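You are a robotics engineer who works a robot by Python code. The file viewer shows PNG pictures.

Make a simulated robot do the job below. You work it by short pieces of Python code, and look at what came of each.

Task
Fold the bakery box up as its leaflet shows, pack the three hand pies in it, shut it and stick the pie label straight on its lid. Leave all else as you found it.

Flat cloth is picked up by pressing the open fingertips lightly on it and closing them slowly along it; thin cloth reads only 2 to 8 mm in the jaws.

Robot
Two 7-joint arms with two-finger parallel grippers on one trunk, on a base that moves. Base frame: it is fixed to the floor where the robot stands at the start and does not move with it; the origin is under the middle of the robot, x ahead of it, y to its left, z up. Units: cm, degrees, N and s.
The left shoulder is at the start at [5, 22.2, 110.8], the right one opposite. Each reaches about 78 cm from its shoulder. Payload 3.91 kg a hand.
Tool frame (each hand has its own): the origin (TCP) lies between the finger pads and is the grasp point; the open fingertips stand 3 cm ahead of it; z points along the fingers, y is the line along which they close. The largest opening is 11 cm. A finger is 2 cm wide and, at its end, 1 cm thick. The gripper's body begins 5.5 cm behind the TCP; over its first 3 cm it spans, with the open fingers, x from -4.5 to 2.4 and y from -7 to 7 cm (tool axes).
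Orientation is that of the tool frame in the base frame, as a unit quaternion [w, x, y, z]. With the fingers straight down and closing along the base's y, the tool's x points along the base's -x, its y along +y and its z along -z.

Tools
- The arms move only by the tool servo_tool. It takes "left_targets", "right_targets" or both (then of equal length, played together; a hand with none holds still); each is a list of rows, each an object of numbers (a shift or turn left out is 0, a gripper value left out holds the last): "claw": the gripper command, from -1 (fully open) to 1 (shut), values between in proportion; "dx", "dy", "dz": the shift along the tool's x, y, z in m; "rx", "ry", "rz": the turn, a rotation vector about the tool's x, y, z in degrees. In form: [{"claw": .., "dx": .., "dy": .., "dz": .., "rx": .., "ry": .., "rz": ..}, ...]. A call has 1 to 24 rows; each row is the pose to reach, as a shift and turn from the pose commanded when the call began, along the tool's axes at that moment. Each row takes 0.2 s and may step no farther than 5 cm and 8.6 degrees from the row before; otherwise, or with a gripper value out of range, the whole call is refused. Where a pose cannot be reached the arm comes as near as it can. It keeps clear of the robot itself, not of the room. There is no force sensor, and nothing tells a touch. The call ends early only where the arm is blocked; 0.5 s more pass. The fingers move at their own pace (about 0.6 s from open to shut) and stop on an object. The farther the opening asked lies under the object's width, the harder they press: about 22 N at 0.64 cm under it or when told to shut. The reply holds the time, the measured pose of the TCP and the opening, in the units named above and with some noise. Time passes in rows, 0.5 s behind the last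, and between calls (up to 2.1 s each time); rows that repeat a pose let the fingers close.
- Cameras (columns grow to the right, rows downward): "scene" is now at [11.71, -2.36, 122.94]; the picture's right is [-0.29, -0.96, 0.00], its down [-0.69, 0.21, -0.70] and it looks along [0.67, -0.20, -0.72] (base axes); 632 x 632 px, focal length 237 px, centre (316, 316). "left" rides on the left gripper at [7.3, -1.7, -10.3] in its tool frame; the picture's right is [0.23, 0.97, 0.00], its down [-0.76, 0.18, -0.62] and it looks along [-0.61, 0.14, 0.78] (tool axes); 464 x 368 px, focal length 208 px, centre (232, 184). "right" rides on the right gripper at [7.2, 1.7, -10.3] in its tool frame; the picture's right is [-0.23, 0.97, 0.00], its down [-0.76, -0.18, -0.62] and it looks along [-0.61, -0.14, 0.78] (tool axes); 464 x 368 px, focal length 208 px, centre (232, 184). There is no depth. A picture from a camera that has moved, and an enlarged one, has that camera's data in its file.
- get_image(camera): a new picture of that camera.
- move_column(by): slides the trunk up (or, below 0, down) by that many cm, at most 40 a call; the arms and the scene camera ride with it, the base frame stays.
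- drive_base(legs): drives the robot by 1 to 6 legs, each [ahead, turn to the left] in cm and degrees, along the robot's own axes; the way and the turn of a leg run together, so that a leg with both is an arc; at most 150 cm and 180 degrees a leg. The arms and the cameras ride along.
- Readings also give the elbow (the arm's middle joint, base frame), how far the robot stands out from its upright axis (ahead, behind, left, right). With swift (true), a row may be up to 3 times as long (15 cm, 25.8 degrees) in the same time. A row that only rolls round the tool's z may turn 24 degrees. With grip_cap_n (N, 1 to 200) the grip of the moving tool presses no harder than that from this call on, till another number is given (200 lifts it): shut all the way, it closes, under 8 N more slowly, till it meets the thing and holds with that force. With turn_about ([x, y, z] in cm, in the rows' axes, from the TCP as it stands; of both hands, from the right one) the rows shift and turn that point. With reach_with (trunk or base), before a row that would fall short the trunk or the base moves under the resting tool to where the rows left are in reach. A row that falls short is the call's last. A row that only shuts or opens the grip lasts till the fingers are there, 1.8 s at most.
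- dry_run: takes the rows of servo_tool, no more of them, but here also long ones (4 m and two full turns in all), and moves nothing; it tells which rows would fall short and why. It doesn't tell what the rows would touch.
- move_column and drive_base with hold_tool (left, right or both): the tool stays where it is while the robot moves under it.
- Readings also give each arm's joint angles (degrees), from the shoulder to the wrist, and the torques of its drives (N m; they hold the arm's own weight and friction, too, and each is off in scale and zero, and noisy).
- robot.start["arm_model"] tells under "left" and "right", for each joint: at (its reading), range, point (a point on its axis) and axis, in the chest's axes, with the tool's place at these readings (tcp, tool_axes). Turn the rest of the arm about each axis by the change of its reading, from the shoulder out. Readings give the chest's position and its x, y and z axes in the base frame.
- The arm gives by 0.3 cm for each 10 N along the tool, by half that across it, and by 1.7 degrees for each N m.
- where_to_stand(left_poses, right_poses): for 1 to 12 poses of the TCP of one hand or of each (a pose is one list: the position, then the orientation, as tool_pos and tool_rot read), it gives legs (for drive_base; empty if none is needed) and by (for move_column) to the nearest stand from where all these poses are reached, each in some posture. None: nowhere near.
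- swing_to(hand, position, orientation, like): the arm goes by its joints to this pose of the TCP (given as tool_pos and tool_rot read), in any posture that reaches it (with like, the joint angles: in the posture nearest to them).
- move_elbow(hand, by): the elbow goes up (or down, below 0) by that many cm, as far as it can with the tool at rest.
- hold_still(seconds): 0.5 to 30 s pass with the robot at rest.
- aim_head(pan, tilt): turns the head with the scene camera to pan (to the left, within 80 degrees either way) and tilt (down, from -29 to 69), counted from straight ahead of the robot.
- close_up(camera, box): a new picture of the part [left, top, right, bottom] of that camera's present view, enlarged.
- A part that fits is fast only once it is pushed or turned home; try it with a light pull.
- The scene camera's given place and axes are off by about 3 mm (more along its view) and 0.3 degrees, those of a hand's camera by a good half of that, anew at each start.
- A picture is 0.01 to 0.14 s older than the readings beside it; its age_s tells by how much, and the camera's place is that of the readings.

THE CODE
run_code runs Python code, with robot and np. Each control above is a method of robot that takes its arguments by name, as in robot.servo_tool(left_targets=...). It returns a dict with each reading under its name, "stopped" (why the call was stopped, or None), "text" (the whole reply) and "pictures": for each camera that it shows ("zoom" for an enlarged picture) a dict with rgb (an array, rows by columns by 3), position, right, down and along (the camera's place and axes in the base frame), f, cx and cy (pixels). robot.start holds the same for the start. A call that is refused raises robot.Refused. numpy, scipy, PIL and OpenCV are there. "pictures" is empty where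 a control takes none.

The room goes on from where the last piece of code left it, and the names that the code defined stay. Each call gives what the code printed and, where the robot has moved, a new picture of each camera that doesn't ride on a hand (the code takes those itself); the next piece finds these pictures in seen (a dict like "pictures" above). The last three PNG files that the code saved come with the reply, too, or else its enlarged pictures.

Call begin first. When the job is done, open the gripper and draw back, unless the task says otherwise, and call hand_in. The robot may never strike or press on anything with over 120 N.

Request:
begin()

```text
The code runs in /workdir/runs/start0.
time_s: 0.0
left_tool_pos: [45.27, 5.77, 109.11]
left_tool_rot: [0.0, -0.001, 1.0, 0.0]
left_gripper_width: 10.99
left_joint angles: [112.0, 19.9, -88.0, 82.2, -70.5, 101.9, -115.2]
left_joint torques: [13.41, 0.33, 5.34, -1.95, 0.09, 0.06, -0.08]
left_elbow: [31.84, 30.47, 121.64]
right_tool_pos: [30.3, -35.32, 116.91]
right_tool_rot: [0.0, 0.001, 1.0, 0.0]
right_gripper_width: 11.02
right_joint angles: [-1.6, 116.7, 34.9, 107.0, -52.6, 109.7, -147.5]
right_joint torques: [4.89, 7.72, 4.35, -2.67, 0.03, 0.0, 0.0]
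right_elbow: [7.04, -48.44, 125.48]
trunk travel left (down, up): [-35.0, 13.2]
robot x, y, heading: [0.33, 0.26, -0.1]
stands out: [49.8, 29.3, 36.5, 55.5]
chest position: [0.06, -0.03, 110.75]
chest axes: [[1.0, 0.0, 0.0], [0.0, 1.0, 0.0], [0.0, 0.0, 1.0]]
head pan, tilt: [-17.0, 45.8]
at 0 s; pictures: scene
```

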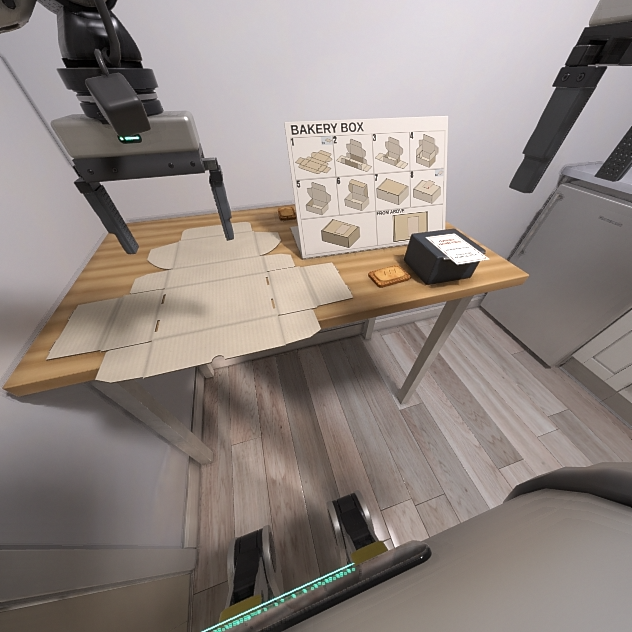

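```python
import json
print({k:v for k,v in robot.start.items() if k not in('pictures','text')})
from PIL import Image
def save(p,name):
    Image.fromarray(np.asarray(p['rgb']).astype('uint8')).save(name)
r=robot.close_up('scene',[280,110,460,265]); p=r['pictures']; print(p.keys()); save(p['zoom'],'z1.png')
print({k:v for k,v in p['zoom'].items() if k!='rgb'}, p['zoom']['rgb'].shape)
r=robot.close_up('scene',[30,200,370,400]); save(r['pictures']['zoom'],'z2.png')
r=robot.close_up('scene',[360,200,520,310]); save(r['pictures']['zoom'],'z3.png')
```

```text
{'stopped': None, 'time_s': 0.0, 'left_tool_pos': [45.27, 5.77, 109.11], 'left_tool_rot': [0.0, -0.001, 1.0, 0.0], 'left_gripper_width': 10.99, 'left_joint angles': [112.0, 19.9, -88.0, 82.2, -70.5, 101.9, -115.2], 'left_joint torques': [13.41, 0.33, 5.34, -1.95, 0.09, 0.06, -0.08], 'left_elbow': [31.84, 30.47, 121.64], 'right_tool_pos': [30.3, -35.32, 116.91], 'right_tool_rot': [0.0, 0.001, 1.0, 0.0], 'right_gripper_width': 11.02, 'right_joint angles': [-1.6, 116.7, 34.9, 107.0, -52.6, 109.7, -147.5], 'right_joint torques': [4.89, 7.72, 4.35, -2.67, 0.03, 0.0, 0.0], 'right_elbow': [7.04, -48.44, 125.48], 'trunk travel left (down, up)': [-35.0, 13.2], 'robot x, y, heading': [0.33, 0.26, -0.1], 'stands out': [49.8, 29.3, 36.5, 55.5], 'chest position': [0.06, -0.03, 110.75], 'chest axes': [[1.0, 0.0, 0.0], [0.0, 1.0, 0.0], [0.0, 0.0, 1.0]], 'head pan, tilt': [-17.0, 45.8], 'arm_model': {'left': {'at': [111.97, 19.85, -87.99, 82.18, -70.48, 101.85, -115.2], 'range': [[-66.0, 170.0], [-23.0, 147.0], [-147.0, 147.0], [2.0, 144.0], [-164.0, 164.0], [-115.0, 115.0], [-172.0, 172.0]], 'point': [[5.0, 15.78, 0.0], [5.0, 22.22, 0.0], [12.79, 25.26, 3.14], [31.56, 30.45, 10.79], [37.06, 23.22, 13.34], [45.23, 5.89, 17.37], [45.24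, 5.89, 11.87]], 'axis': [[0.0, -1.0, 0.0], [-0.3741, 0.0, 0.9274], [-0.8723, -0.3396, -0.3519], [0.3849, -0.0329, -0.9224], [-0.4176, 0.885, -0.2058], [0.9044, 0.4267, 0.0], [-0.0002, 0.0004, 1.0]], 'slides': [False, False, False, False, False, False, False], 'tcp': [45.24, 5.88, -1.63], 'tool_axes': [[-1.0, -0.001, -0.0002], [-0.001, 1.0, -0.0004], [0.0002, -0.0004, -1.0]]}, 'right': {'at': [-1.55, 116.71, 34.94, 107.0, -52.6, 109.7, -147.45], 'range': [[-66.0, 170.0], [-23.0, 147.0], [-147.0, 147.0], [2.0, 144.0], [-164.0, 164.0], [-115.0, 115.0], [-172.0, 172.0]], 'point': [[5.0, -15.78, 0.0], [5.0, -22.22, 0.0], [5.11, -30.2, 4.01], [7.03, -48.29, 14.35], [14.85, -45.17, 18.6], [30.39, -35.24, 25.19], [30.39, -35.24, 19.69]], 'axis': [[0.0, -1.0, 0.0], [-0.9996, 0.0, 0.0271], [0.0122, -0.8933, 0.4494], [-0.5527, 0.3685, 0.7475], [0.7933, 0.5074, 0.3364], [-0.5385, 0.8426, -0.001], [0.0, -0.0012, -1.0]], 'slides': [False, False, False, False, False, False, False], 'tcp': [30.39, -35.26, 6.19], 'tool_axes': [[-1.0, -0.0006, 0.0], [-0.0006, 1.0, -0.0012], [0.0, -0.0012, -1.0]]}}}
Traceback (most recent call last):
  File "code1", line 6, in <module>
    r=robot.close_up('scene',[280,110,460,265]); p=r['pictures']; print(p.keys()); save(p['zoom'],'z1.png')
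TypeError: Robot.__getattr__.<locals>.call() takes 0 positional arguments but 2 were given
at 0 s; pictures: none, as the robot has not moved
```

```python
def zoom(cam,box,name):
    r=robot.close_up(camera=cam,box=box); p=r['pictures']['zoom']; save(p,name); return p
p=zoom('scene',[280,110,460,265],'z1.png')
print({k:v for k,v in p.items() if k!='rgb'}, p['rgb'].shape)
zoom('scene',[30,200,370,400],'z2.png')
zoom('scene',[360,200,520,310],'z3.png');
```

```text
{'position': array([ 11.71,  -2.36, 122.94]), 'right': array([-0.2924, -0.9563,  0.    ]), 'down': array([-0.685 ,  0.2094, -0.6978]), 'along': array([ 0.6673, -0.204 , -0.7163]), 'f': 833.1, 'cx': 126.4, 'cy': 767.2, 'age_s': 0.035} (632, 632, 3)
at 0 s; pictures: z1.png, z2.png, z3.png
```

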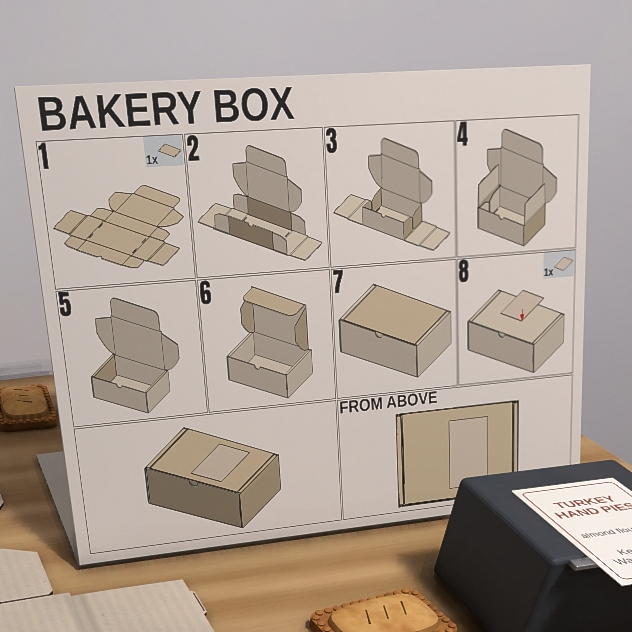

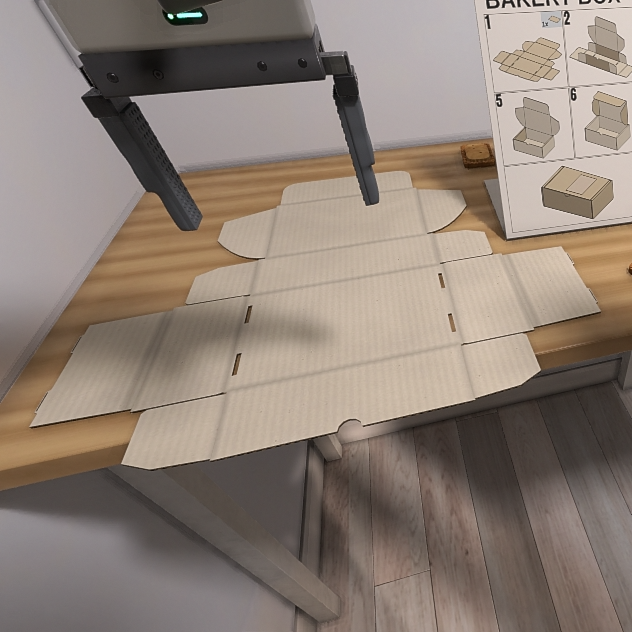

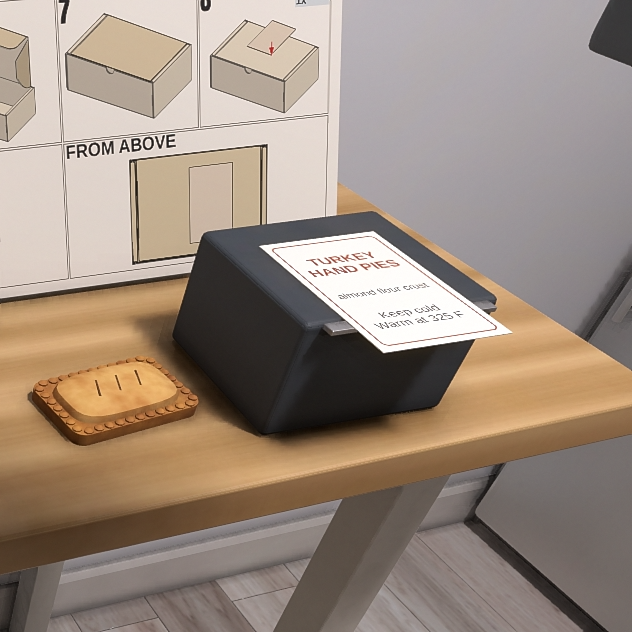

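```python
ps=[zoom('scene',b,'tmp.png') for b in ([286,132,376,202],[366,127,456,197],[292,170,382,260],[370,168,455,253])]
import os; os.remove('tmp.png')
save(ps[0],'z1.png');save(ps[1],'z2.png')
Image.fromarray(np.hstack([ps[2]['rgb'],ps[3]['rgb']]).astype('uint8')).save('z3.png')
```

```text
at 0 s; pictures: z1.png, z2.png, z3.png
```

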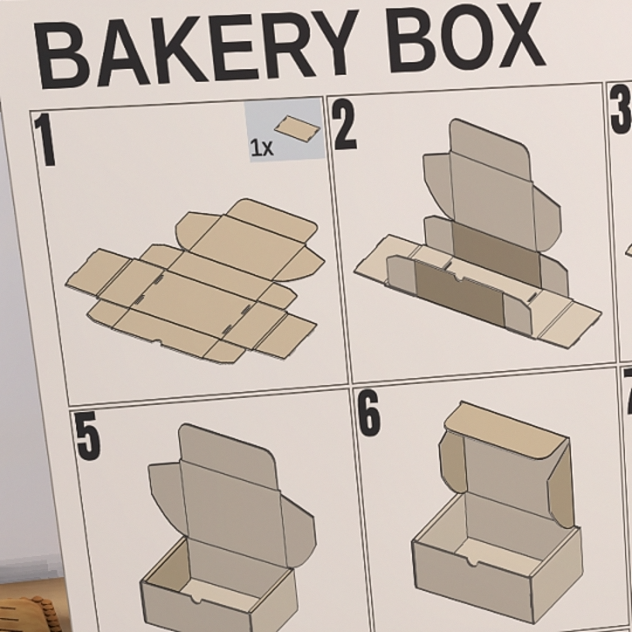

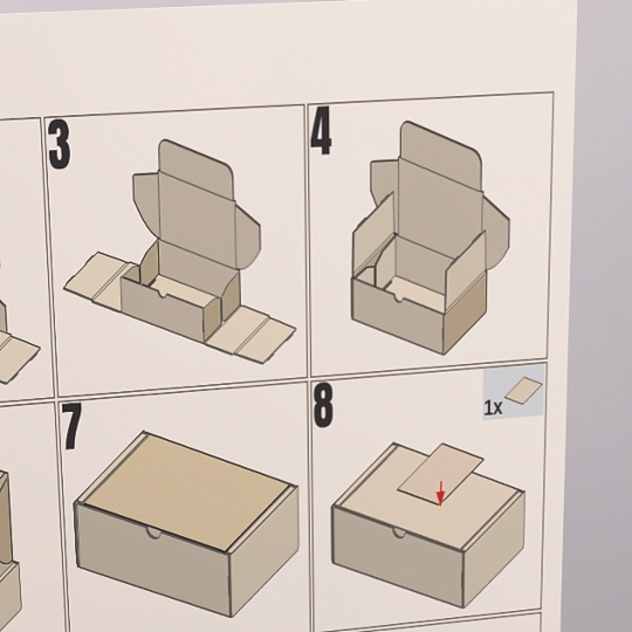

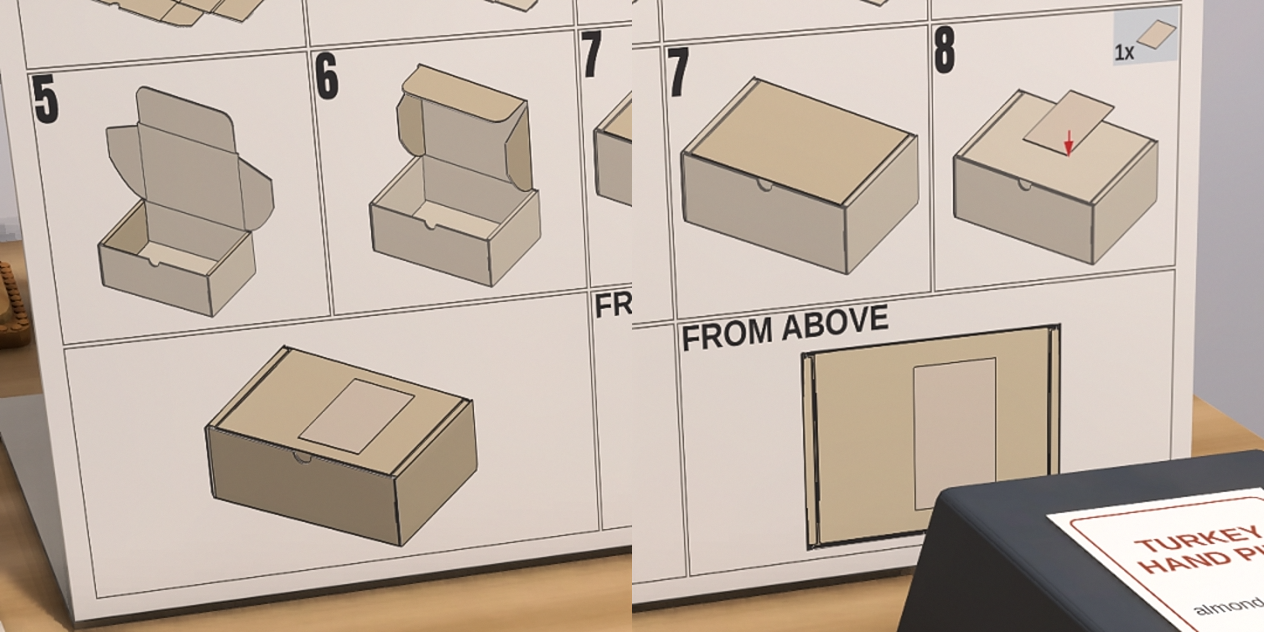

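```python
def img(cam,name=None):
    p=robot.get_image(camera=cam)['pictures'][cam]
    if name: save(p,name)
    return p
L0=img('left','z1.png'); R0=img('right','z2.png'); S0=img('scene')
for p in (L0,R0,S0): print({k:v for k,v in p.items() if k!='rgb'})
```

```text
{'position': array([ 38.01,   4.22, 119.53]), 'right': array([-0.2278,  0.9737, -0.0016]), 'down': array([0.7609, 0.179 , 0.6238]), 'along': array([ 0.6076,  0.1408, -0.7816]), 'f': 208.2, 'cx': 232.0, 'cy': 184.0, 'age_s': 0.041}
{'position': array([ 23.08, -33.56, 127.45]), 'right': array([ 2.282e-01,  9.737e-01, -8.000e-04]), 'down': array([ 0.7617, -0.1779,  0.623 ]), 'along': array([ 0.6064, -0.1428, -0.7822]), 'f': 208.2, 'cx': 232.0, 'cy': 184.0, 'age_s': 0.023}
{'position': array([ 11.71,  -2.36, 122.94]), 'right': array([-0.2924, -0.9563,  0.    ]), 'down': array([-0.685 ,  0.2094, -0.6978]), 'along': array([ 0.6673, -0.204 , -0.7163]), 'f': 237.3, 'cx': 316.0, 'cy': 316.0, 'age_s': 0.035}
at 0 s; pictures: z1.png, z2.png
```

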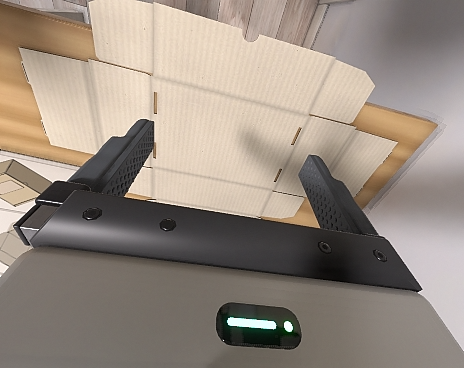

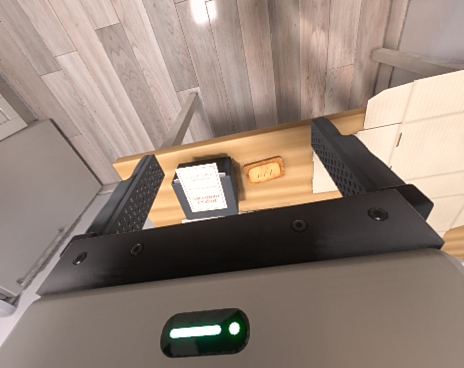

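```python
import cv2
from scipy.spatial.transform import Rotation as Rot
def ray(p,u,v):
    d=np.array(p['along'])+np.array(p['right'])*(u-p['cx'])/p['f']+np.array(p['down'])*(v-p['cy'])/p['f']
    return np.array(p['position'],float),d/np.linalg.norm(d)
def onz(p,u,v,z):
    o,d=ray(p,u,v); return o+d*(z-o[2])/d[2]
def onplane(p,u,v,n,c):
    o,d=ray(p,u,v); n=np.array(n,float); return o+d*(c-o@n)/(d@n)
def tri(*obs):
    A=np.zeros((3,3));b=np.zeros(3);rs=[]
    for p,u,v in obs:
        o,d=ray(p,u,v);M=np.eye(3)-np.outer(d,d);A+=M;b+=M@o;rs.append((o,M))
    x=np.linalg.solve(A,b); return x,[round(float(np.linalg.norm(M@(x-o))),2) for o,M in rs]
def proj(p,X):
    X=np.asarray(X,float)-np.array(p['position']); z=X@np.array(p['along'])
    return np.stack([p['cx']+p['f']*(X@np.array(p['right']))/z,p['cy']+p['f']*(X@np.array(p['down']))/z],-1)
def ortho(p,z,xr,yr,s=10,grid=5):
    # top view: x up, y left
    H=int((xr[1]-xr[0])*s);W=int((yr[1]-yr[0])*s)
    xs=xr[1]-(np.arange(H)+.5)/s; ys=yr[1]-(np.arange(W)+.5)/s
    X=np.stack(np.broadcast_arrays(xs[:,None],ys[None,:],z),-1)
    uv=proj(p,X).astype('float32')-0.5
    im=cv2.remap(np.asarray(p['rgb']).astype('uint8'),uv[...,0],uv[...,1],cv2.INTER_CUBIC)
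    if grid:
        for x in np.arange(np.ceil(xr[0]/grid)*grid,xr[1],grid):
            r=int((xr[1]-x)*s); cv2.line(im,(0,r),(12,r),(255,0,0),1); cv2.putText(im,'%g'%x,(14,r+4),0,0.4,(255,0,0),1)
            for y in np.arange(np.ceil(yr[0]/grid)*grid,yr[1],grid):
                c=int((yr[1]-y)*s); cv2.circle(im,(c,r),1,(0,0,255),-1)
        for y in np.arange(np.ceil(yr[0]/grid)*grid,yr[1],grid):
            c=int((yr[1]-y)*s); cv2.line(im,(c,0),(c,12),(255,0,0),1); cv2.putText(im,'%g'%y,(c-10,24),0,0.4,(255,0,0),1)
    return im
def sv(im,name): Image.fromarray(np.asarray(im).astype('uint8')).save(name)
ZL=zoom('left',[120,10,330,220],'z1.png'); ZS=zoom('scene',[130,250,300,390],'z2.png')
print(ZL['rgb'].shape)
```

```text
(368, 464, 3)
at 0 s; pictures: z1.png, z2.png
```

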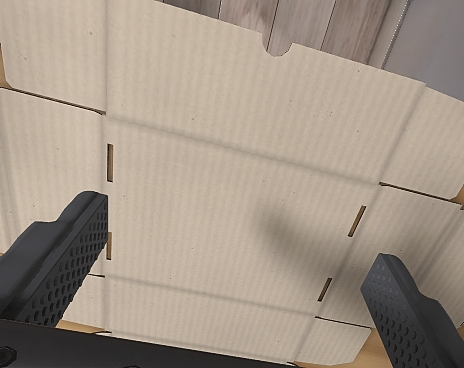

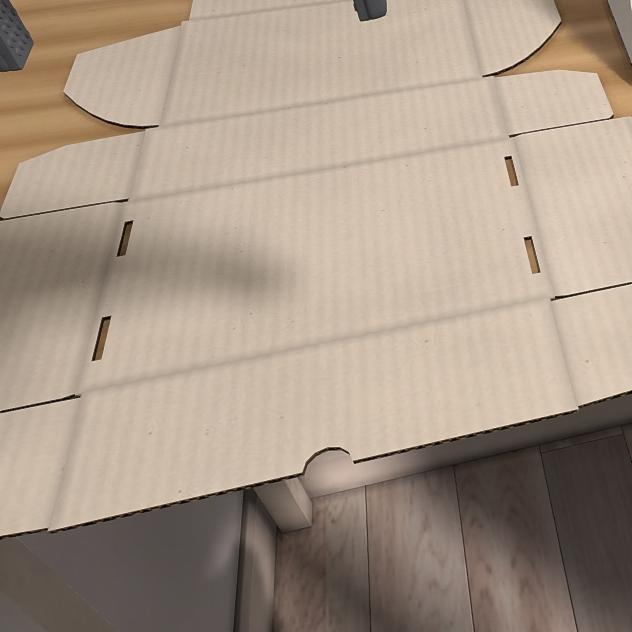

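```python
for a,b in [((356,221),(101,338)),((110,162.5),(532,255)),((324.5,289),(125,238)),((380,184),(80,396)),((105,113),(551,298))]:
    print(tri((ZL,*a),(ZS,*b)))
```

```text
(array([50.11683716, 17.82100112, 88.58921408]), [0.29, 0.29])
(array([49.94171599, -4.47848376, 88.55414097]), [0.01, 0.01])
(array([57.83894017, 17.57763235, 88.91715993]), [0.22, 0.22])
(array([46.54206987, 18.47159282, 88.28898412]), [0.22, 0.22])
(array([46.24649024, -4.87921668, 88.51523026]), [0.01, 0.01])
at 0 s; pictures: none, as the robot has not moved
```

```python
ZS2=zoom('scene',[0,170,370,400],'tmp.png'); os.remove('tmp.png')
sv(ortho(ZS2,88.5,(30,105),(-35,50),11),'z1.png')
sv(ortho(S0,88.3,(30,110),(-75,50),8,10),'z2.png')
```

```text
at 0 s; pictures: z1.png, z2.png
```

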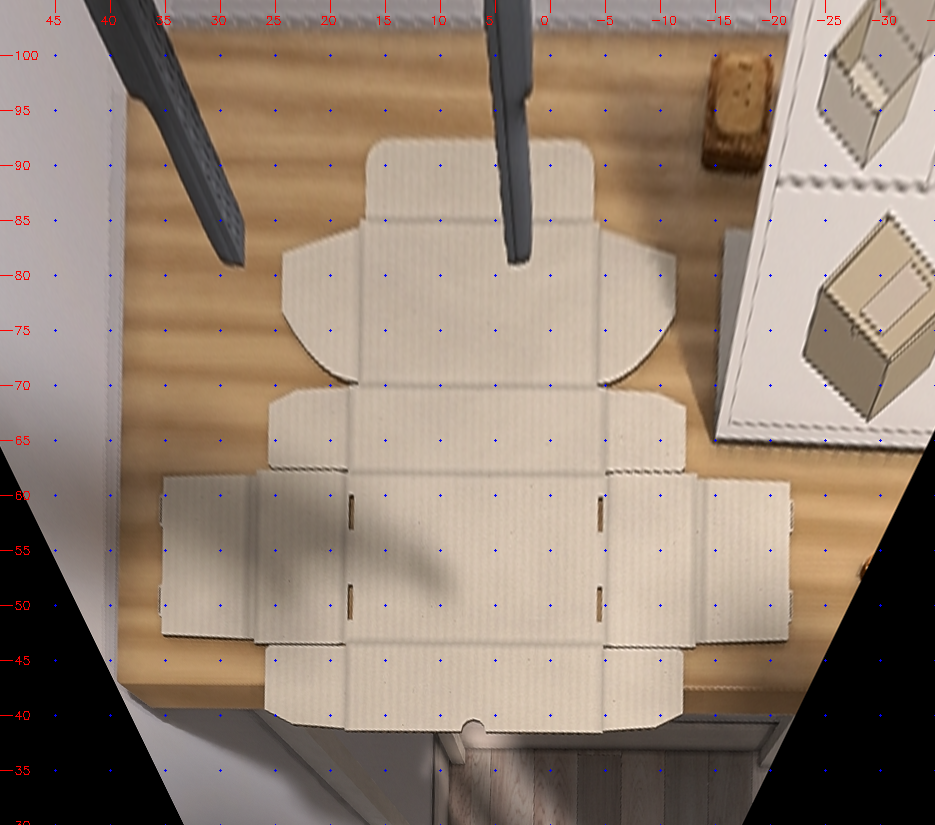

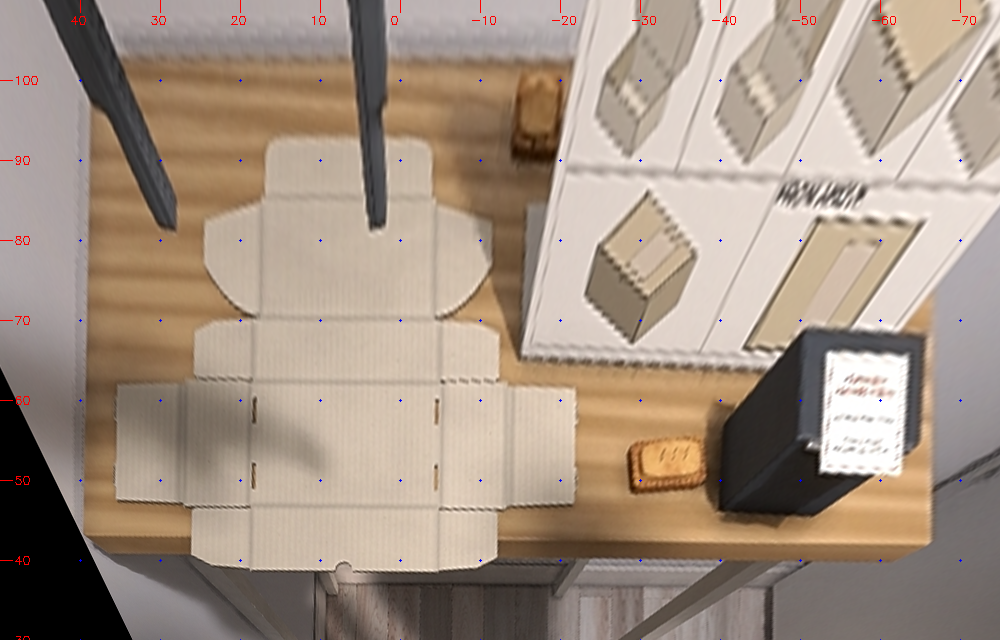

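```python
r=robot.aim_head(pan=55,tilt=35); print(r['text']); print(r['pictures'].keys())
SL=img('scene','z1.png')
r=robot.aim_head(pan=-65,tilt=35); SR=img('scene','z2.png')
r=robot.aim_head(pan=0,tilt=35)
```

```text
time_s: 1.8
left_tool_pos: [45.27, 5.77, 109.11]
left_tool_rot: [0.0, -0.001, 1.0, 0.0]
left_gripper_width: 10.99
left_joint angles: [112.0, 19.9, -88.0, 82.2, -70.5, 101.9, -115.2]
left_joint torques: [13.58, 0.32, 5.4, -2.02, 0.09, 0.08, -0.07]
left_elbow: [31.43, 30.36, 121.73]
right_tool_pos: [30.3, -35.32, 116.91]
right_tool_rot: [0.0, 0.001, 1.0, 0.0]
right_gripper_width: 11.02
right_joint angles: [-1.6, 116.7, 34.9, 107.0, -52.6, 109.7, -147.5]
right_joint torques: [5.01, 7.78, 4.31, -2.68, 0.03, 0.02, 0.01]
right_elbow: [7.04, -48.44, 125.48]
trunk travel left (down, up): [-35.0, 13.2]
robot x, y, heading: [0.33, 0.26, -0.1]
stands out: [49.8, 29.3, 36.5, 55.5]
chest position: [0.06, -0.03, 110.75]
chest axes: [[1.0, 0.0, 0.0], [0.0, 1.0, 0.0], [0.0, 0.0, 1.0]]
head pan, tilt: [55.0, 35.0]
dict_keys([])
at 6 s; pictures: scene, z1.png, z2.png
```

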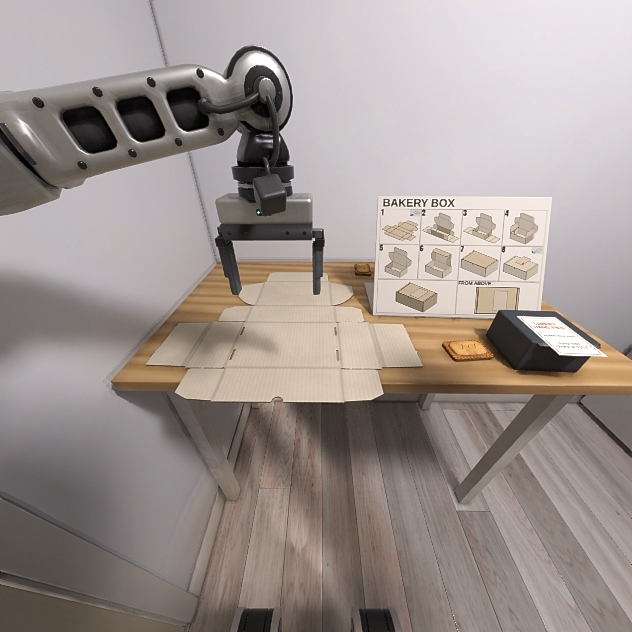

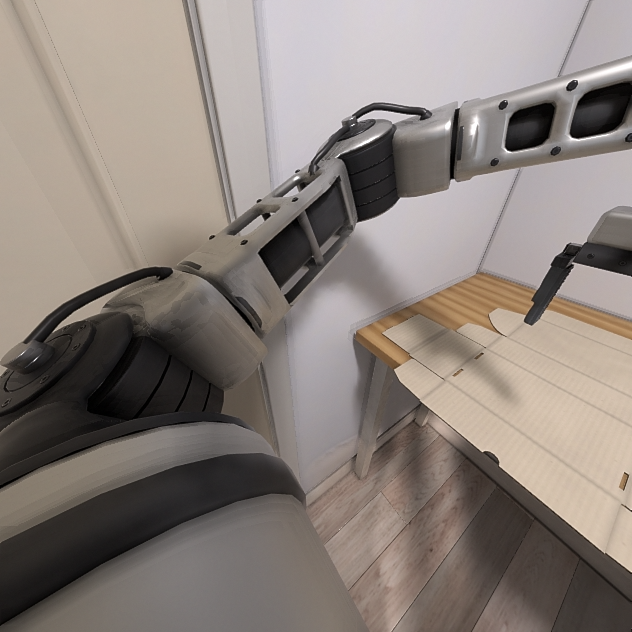

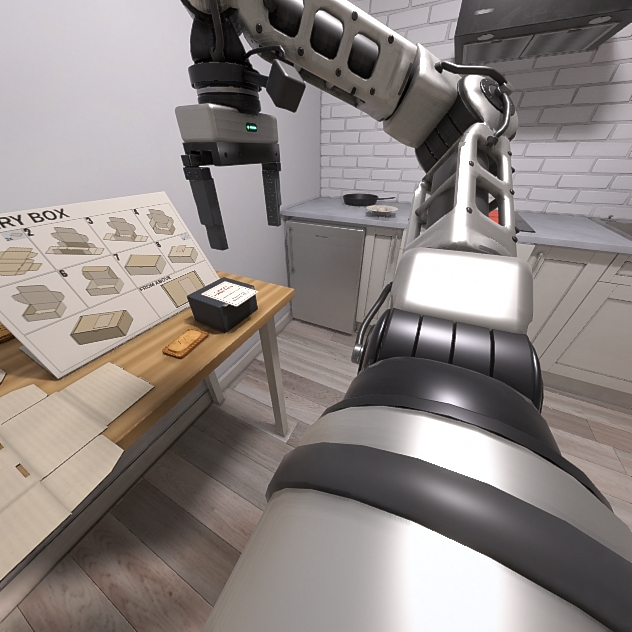

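```python
S1=seen['scene']; print({k:v for k,v in S1.items() if k!='rgb'})
for uv in [(193,622),(200,596),(225,500),(240,440)]: print(uv,onz(S1,*uv,0))
print(onz(S1,112,381,88.3),onz(S1,217,263,88.3))
AM=robot.start['arm_model']
def fk(hand,q,chest=(0,0,0),heading=0):
    m=AM[hand]; R=np.eye(3); t=np.zeros(3); pts=[]
    for i in range(7):
        p=np.array(m['point'][i]); a=np.array(m['axis'][i]); a=a/np.linalg.norm(a)
        pts.append(R@p+t)
        Ri=Rot.from_rotvec(a*np.radians(q[i]-m['at'][i])).as_matrix()
        t=t+R@(p-Ri@p); R=R@Ri
    tcp=R@np.array(m['tcp'])+t; Rt=R@np.array(m['tool_axes']).T
    Rh=Rot.from_euler('z',heading,degrees=True).as_matrix(); c=np.array(chest)
    return Rh@tcp+c,Rh@Rt,np.array(pts)@Rh.T+c
st=robot.hold_still(seconds=0.5)
for h in('left','right'):
    p,R,pts=fk(h,st[h+'_joint angles'],st['chest position']); print(p,st[h+'_tool_pos']); print(pts.round(1))
print(st.keys())
```

```text
{'position': array([ 1.2810e+01, -1.0000e-02,  1.2455e+02]), 'right': array([-9.e-04, -1.e+00,  0.e+00]), 'down': array([-5.722e-01,  5.000e-04, -8.201e-01]), 'along': array([ 8.201e-01, -7.000e-04, -5.722e-01]), 'f': 237.3, 'cx': 316.0, 'cy': 316.0, 'age_s': 0.047}
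(193, 622) [19.13107248 39.59869904  0.        ]
(200, 596) [24.56865364 39.51958621  0.        ]
(225, 500) [51.65318392 39.4931461   0.        ]
(240, 440) [77.70087273 39.79551548  0.        ]
[43.02325959 39.07283798 88.3       ] [101.16972447  38.78825385  88.3       ]
[ 45.30598357   5.89978159 109.13837945] [45.27, 5.77, 109.11]
[[  5.1  15.8 110.8]
 [  5.1  22.2 110.8]
 [ 12.8  25.2 113.9]
 [ 31.6  30.4 121.6]
 [ 37.1  23.2 124.1]
 [ 45.3   5.9 128.1]
 [ 45.3   5.9 122.6]]
[ 30.45507726 -35.29910956 116.8998427 ] [30.3, -35.32, 116.91]
[[  5.1 -15.8 110.8]
 [  5.1 -22.2 110.8]
 [  5.2 -30.2 114.8]
 [  7.1 -48.3 125.1]
 [ 14.9 -45.2 129.3]
 [ 30.5 -35.3 135.9]
 [ 30.5 -35.3 130.4]]
dict_keys(['stopped', 'text', 'time_s', 'left_tool_pos', 'left_tool_rot', 'left_gripper_width', 'left_joint angles', 'left_joint torques', 'left_elbow', 'right_tool_pos', 'right_tool_rot', 'right_gripper_width', 'right_joint angles', 'right_joint torques', 'right_elbow', 'trunk travel left (down, up)', 'robot x, y, heading', 'stands out', 'chest position', 'chest axes', 'head pan, tilt', 'pictures'])
at 7 s; pictures: scene
```

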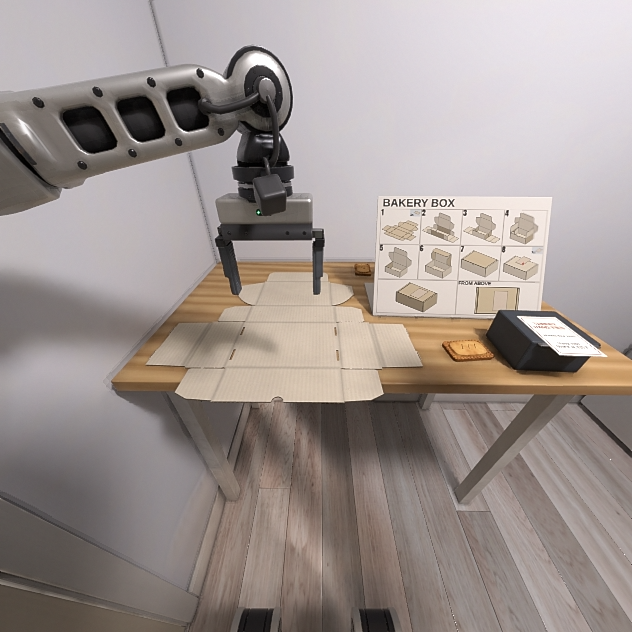

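```python
r=robot.move_column(by=13); print(r['text'])
S2=img('scene')
zoom('scene',[330,230,600,430],'z1.png')
R1=img('right','z2.png')
```

```text
time_s: 8.7
left_tool_pos: [45.32, 5.9, 122.05]
left_tool_rot: [0.0, -0.001, 1.0, 0.0]
left_gripper_width: 10.99
left_joint angles: [112.0, 19.8, -87.9, 82.0, -70.5, 102.0, -115.3]
left_joint torques: [13.95, -0.15, 5.69, -2.24, 0.16, 0.17, -0.11]
left_elbow: [31.36, 30.35, 134.32]
right_tool_pos: [30.38, -35.26, 129.93]
right_tool_rot: [0.0, 0.001, 1.0, 0.0]
right_gripper_width: 11.02
right_joint angles: [-1.4, 116.8, 34.8, 106.9, -52.5, 109.7, -147.5]
right_joint torques: [5.25, 8.23, 4.59, -2.94, 0.12, 0.11, -0.04]
right_elbow: [6.86, -48.33, 138.06]
trunk travel left (down, up): [-48.0, 0.2]
robot x, y, heading: [0.33, 0.26, -0.1]
stands out: [49.8, 29.3, 36.5, 55.5]
chest position: [0.07, 0.1, 123.74]
chest axes: [[1.0, 0.0, -0.0002], [0.0, 1.0, 0.0], [0.0002, 0.0, 1.0]]
head pan, tilt: [0.0, 34.9]
at 9 s; pictures: scene, z1.png, z2.png
```

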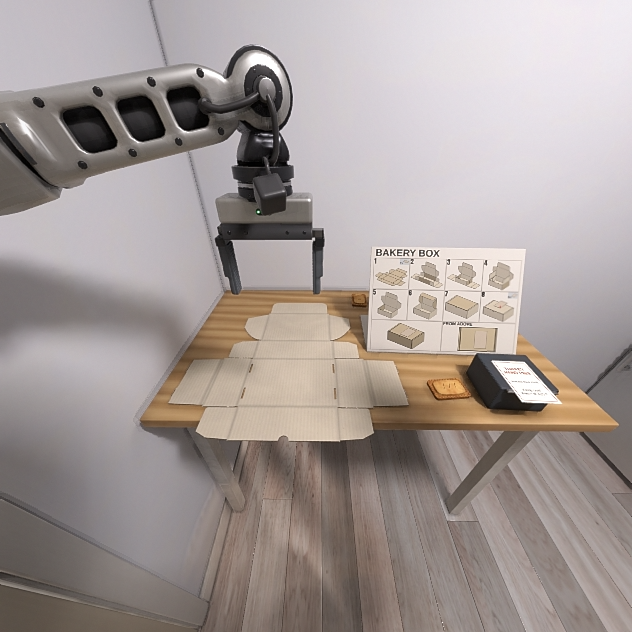

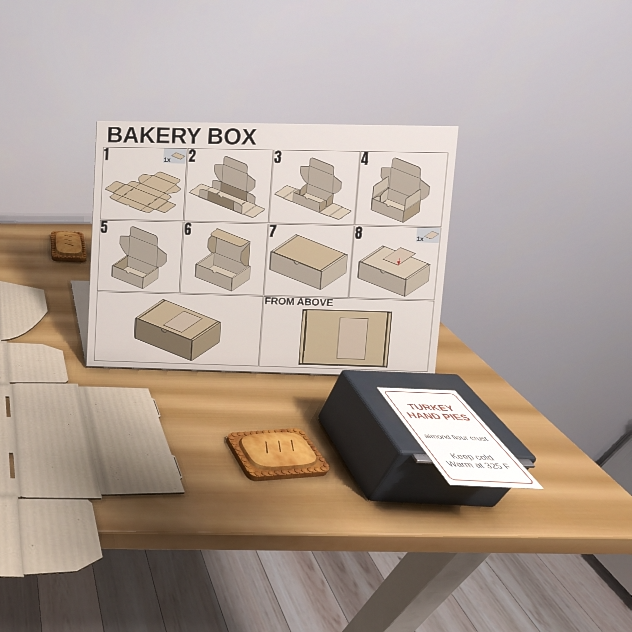

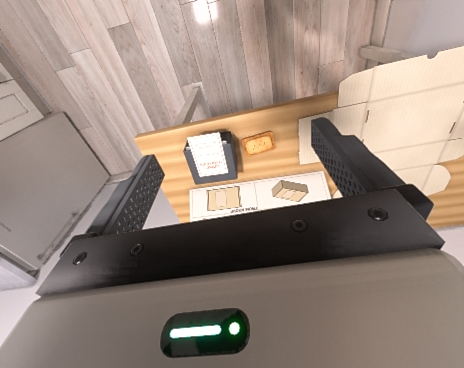

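```python
ZA=zoom('scene',[435,310,520,362],'z1.png'); ZB=zoom('scene',[460,340,570,420],'z2.png')
sv(ortho(S2,88.4,(30,110),(-75,50),8,10),'z3.png')
for a,b in [((377,197),(371,247)),((552,197),(527,249)),((373,316),(367,351)),((540,316),(516,353))]:
    print(tri((S1,*a),(S2,*b)))
```

```text
(array([ 79.52209156, -15.64654751, 114.84784911]), [0.08, 0.08])
(array([ 76.80658859, -57.82717757, 115.22707931]), [0.17, 0.17])
(array([ 65.42460335, -15.44417946,  87.83496345]), [0.02, 0.02])
(array([ 62.40201264, -57.23259942,  89.8992781 ]), [0.03, 0.03])
at 9 s; pictures: z1.png, z2.png, z3.png
```

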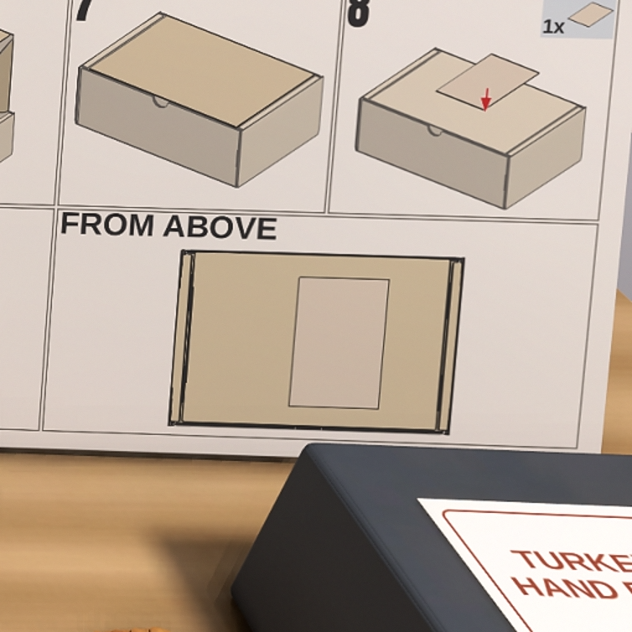

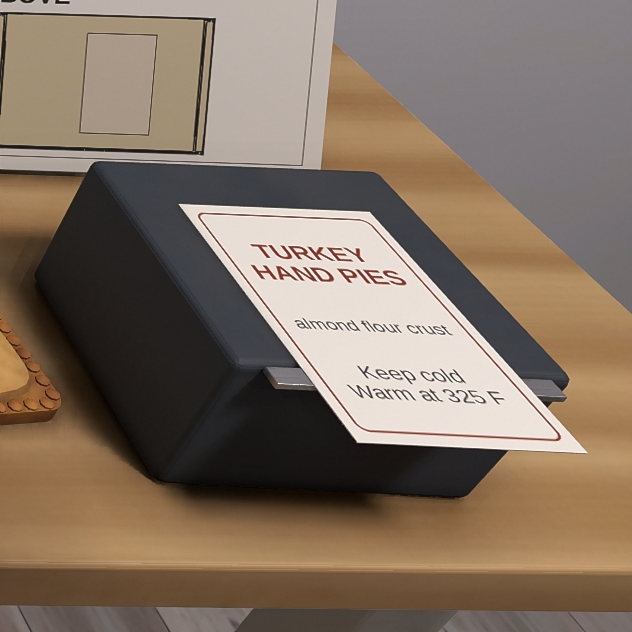

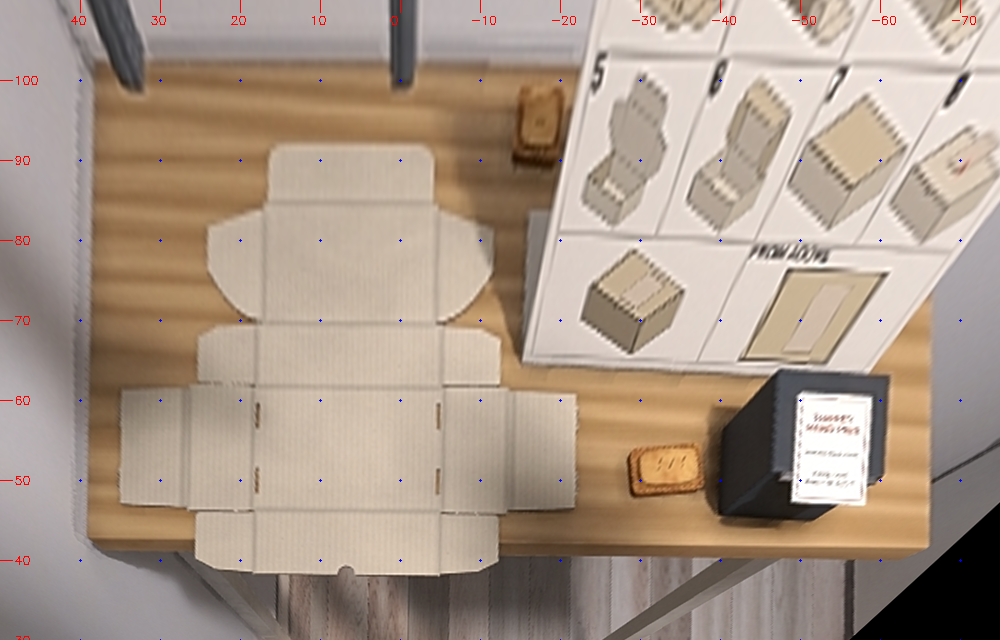

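```python
Hm=cv2.getPerspectiveTransform(np.float32([[181,250],[465,258],[449,435],[168,425]]),np.float32([[0,0],[1,0],[1,1],[0,1]]))
print(cv2.perspectiveTransform(np.float32([[[300,277],[389,280],[378,409],[289,406]]]),Hm))
r=robot.drive_base(legs=[[6,-25],[9,0],[0,25],[-14,0]]); print(r['stopped'],r['robot x, y, heading'],r['stands out'])
if not r['stopped']:
    r=robot.drive_base(legs=[[0,-35],[11,0],[0,35],[-8,0]]); print(r['text'])
```

```text
[[[0.4286758  0.13301194]
  [0.7419954  0.1352811 ]
  [0.7424178  0.8662399 ]
  [0.42678517 0.86669505]]]
None [0.07, -5.13, 0.2] [49.7, 29.3, 36.5, 55.4]
time_s: 19.2
left_tool_pos: [46.5, -5.1, 122.09]
left_tool_rot: [0.0, -0.005, 1.0, 0.0]
left_gripper_width: 10.99
left_joint angles: [111.9, 19.8, -87.8, 82.0, -70.6, 102.0, -115.2]
left_joint torques: [13.49, -0.05, 5.46, -1.94, 0.09, 0.09, -0.07]
left_elbow: [32.2, 19.32, 134.34]
right_tool_pos: [31.94, -46.31, 130.0]
right_tool_rot: [0.0, -0.004, 1.0, -0.002]
right_gripper_width: 11.02
right_joint angles: [-1.5, 117.0, 34.9, 106.7, -52.4, 109.7, -147.6]
right_joint torques: [4.63, 8.16, 4.5, -2.92, 0.1, 0.03, -0.05]
right_elbow: [8.66, -59.51, 138.08]
trunk travel left (down, up): [-47.9, 0.4]
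robot x, y, heading: [1.2, -11.48, 0.6]
stands out: [49.8, 29.3, 36.5, 55.4]
chest position: [1.25, -11.22, 123.67]
chest axes: [[1.0, 0.0088, -0.0004], [-0.0088, 1.0, 0.0], [0.0004, 0.0, 1.0]]
head pan, tilt: [0.0, 34.9]
at 19 s; pictures: scene
```

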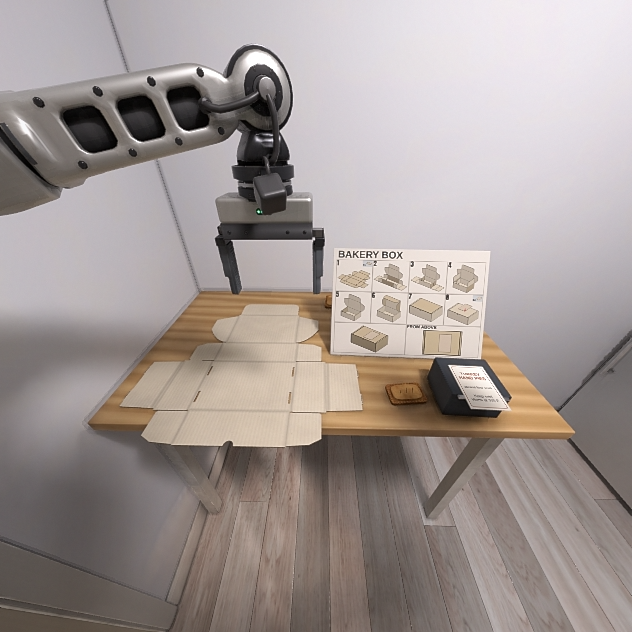

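```python
from scipy.spatial.transform import Slerp
np.set_printoptions(precision=2,suppress=True,linewidth=150)
def q2R(q): return Rot.from_quat([q[1],q[2],q[3],q[0]]).as_matrix()
def R2q(R):
    x,y,z,w=Rot.from_matrix(R).as_quat(); return [float(w),float(x),float(y),float(z)]
def rot(ax,deg):
    ax={'x':(1,0,0),'y':(0,1,0),'z':(0,0,1)}.get(ax,ax) if isinstance(ax,str) else ax
    ax=np.array(ax,float); return Rot.from_rotvec(ax/np.linalg.norm(ax)*np.radians(deg)).as_matrix()
def V(*a): return np.array(a,float)
def nrm(a): a=np.array(a,float); return a/np.linalg.norm(a)
DOWN=np.diag([-1.,1,-1])
def Rzx(z,x):
    z=nrm(z); x=np.array(x,float); x=nrm(x-z*(x@z)); return np.stack([x,np.cross(z,x),z],1)
def Rzy(z,y):
    z=nrm(z); y=np.array(y,float); y=nrm(y-z*(y@z)); return np.stack([np.cross(y,z),y,z],1)
HN={'L':'left','R':'right'}
cmd={}; last={}
def upd(r):
    last.clear(); last.update(r); return r
def meas(h): return np.array(last[HN[h]+'_tool_pos'],float),q2R(last[HN[h]+'_tool_rot'])
def sync(hs='LR'):
    for h in hs: cmd[h]=meas(h)
def ang(Ra,Rb): return np.degrees(Rot.from_matrix(Ra.T@Rb).magnitude())
def rep(hs='LR'):
    for h in hs:
        p,R=meas(h); print(h,'tcp',p,'err',p-cmd[h][0],'ang %.1f'%ang(R,cmd[h][1]),'w',last[HN[h]+'_gripper_width'],'elb',last[HN[h]+'_elbow'],'q',[round(a) for a in last[HN[h]+'_joint angles']])
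def claw_of(w): return float(np.clip(1-2*w/11.0,-1,1))
def dense(start,wps,step,astep):
    out=[]; p0,R0=start
    for p1,R1 in wps:
        p1=p0 if p1 is None else np.array(p1,float); R1=R0 if R1 is None else R1
        n=max(1,int(np.ceil(max(np.linalg.norm(p1-p0)/step,ang(R0,R1)/astep)-1e-6)))
        rv=Rot.from_matrix(R0.T@R1).as_rotvec()
        for i in range(1,n+1):
            t=i/n; out.append((p0+(p1-p0)*t,R0@Rot.from_rotvec(rv*t).as_matrix()))
        p0,R0=p1,R1
    return out
def rows_of(start,poses,w=None):
    p0,R0=start; rows=[]
    for p,R in poses:
        d=R0.T@(p-p0)/100; rv=np.degrees(Rot.from_matrix(R0.T@R).as_rotvec())
        row=dict(dx=float(d[0]),dy=float(d[1]),dz=float(d[2]),rx=float(rv[0]),ry=float(rv[1]),rz=float(rv[2]))
        if w is not None: row['claw']=claw_of(w)
        rows.append(row)
    return rows
class Stop(Exception): pass
def play(P,W={},**kw):
    n=max(len(v) for v in P.values())
    P={h:v+[v[-1]]*(n-len(v)) for h,v in P.items()}
    for i in range(0,n,24):
        a={HN[h]+'_targets':rows_of(cmd[h],v[i:i+24],W.get(h)) for h,v in P.items()}
        r=upd(robot.servo_tool(**a,**kw))
        for h,v in P.items(): cmd[h]=v[i:i+24][-1]
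        if r['stopped']:
            print('STOPPED',r['stopped']); rep(P.keys()); sync(P.keys()); raise Stop(r['stopped'])
        for h in P:
            if np.linalg.norm(meas(h)[0]-cmd[h][0])>1.5:
                print('OFF'); print(r['text']); rep(P.keys()); raise Stop('off')
    return r
def path(h,wps,w=None,step=3,astep=7,**kw):
    return play({h:dense(cmd[h],wps,step,astep)},{h:w},**kw)
def mv(h,p=None,R=None,w=None,step=3,astep=7,**kw): return path(h,[(p,R)],w,step,astep,**kw)
def tipP(tip,R,off=(0,0,3)): return np.array(tip,float)-R@np.array(off,float)
def mvt(h,tip,R=None,off=(0,0,3),**kw):
    R=cmd[h][1] if R is None else R; return mv(h,tipP(tip,R,off),R,**kw)
def rel(h,d,**kw): return mv(h,cmd[h][0]+np.array(d,float),**kw)
def grip(h,w,n=4,**kw): return play({h:[cmd[h]]*n},{h:w},**kw)
def dry(h,wps):
    P=[(cmd[h][0] if p is None else np.array(p,float),cmd[h][1] if R is None else R) for p,R in wps]
    r=robot.dry_run(**{HN[h]+'_targets':rows_of(cmd[h],P)}); print(r['text']); return r
def swing(h,p,R,like=None):
    kw={} if like is None else {'like':[float(a) for a in like]}
    r=upd(robot.swing_to(hand=HN[h],position=[float(a) for a in p],orientation=R2q(R),**kw))
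    if r['stopped']: print('STOPPED',r['stopped']); sync(h); raise Stop(r['stopped'])
    cmd[h]=(np.array(p,float),R); return r
def still(t=0.5): return upd(robot.hold_still(seconds=t))
def head(pan,tilt): return upd(robot.aim_head(pan=pan,tilt=tilt))
def zoomat(X,half,name=None,cam='scene'):
    p=img(cam); u,v=proj(p,X); H,W=p['rgb'].shape[:2]
    b=[max(0,u-half),max(0,v-half*H/W),min(W,u+half),min(H,v+half*H/W)]
    z=robot.close_up(camera=cam,box=[int(round(a)) for a in b])['pictures']['zoom']
    if name: save(z,name)
    return z
head(10,42); still(); sync()
Z=zoomat((62,7,88.4),150,'z1.png'); sv(ortho(Z,88.4,(30,105),(-35,50),11),'z2.png')
dry('L',[((54,10,95),DOWN)]);
```

```text
every row is in reach
at 21 s; pictures: scene, z1.png, z2.png
```

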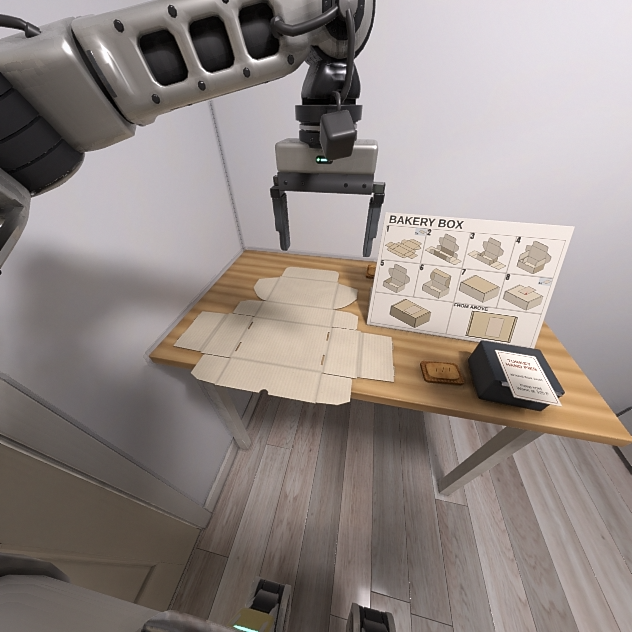

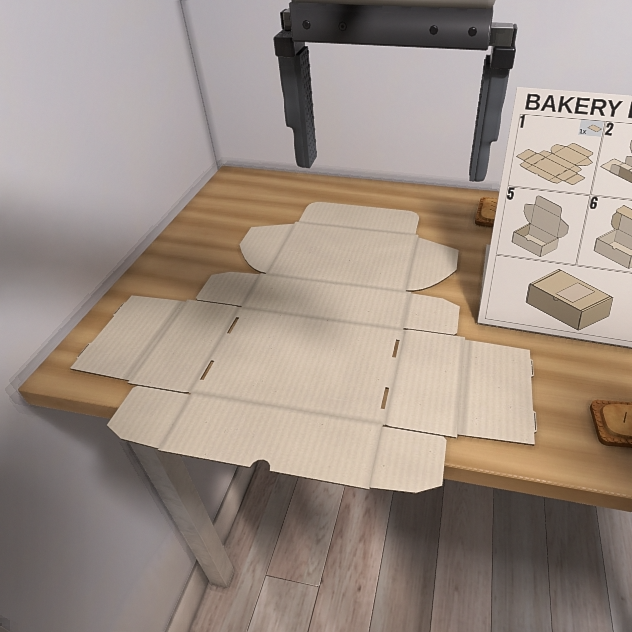

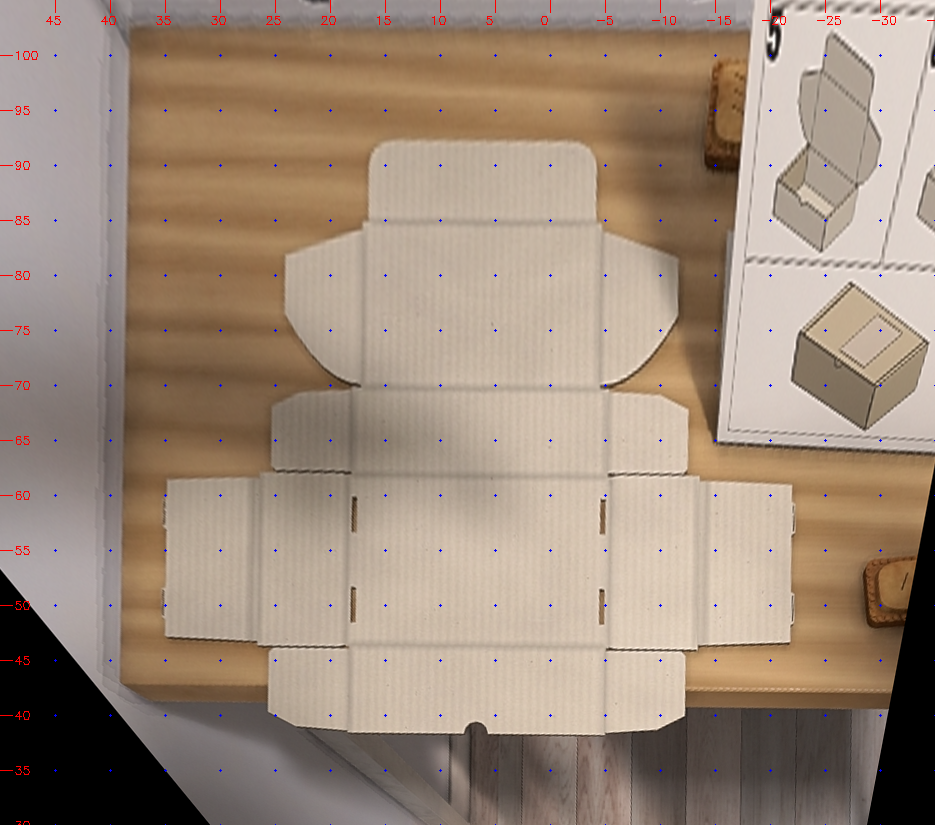

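```python
Za=zoomat((54,-12,88.4),52,'z1.png'); sv(ortho(Za,88.4,(42,66),(-25,1),35,2),'z2.png')
Zf=zoomat((46.5,-5.1,123),65,'z3.png')
```

```text
at 21 s; pictures: z1.png, z2.png, z3.png
```

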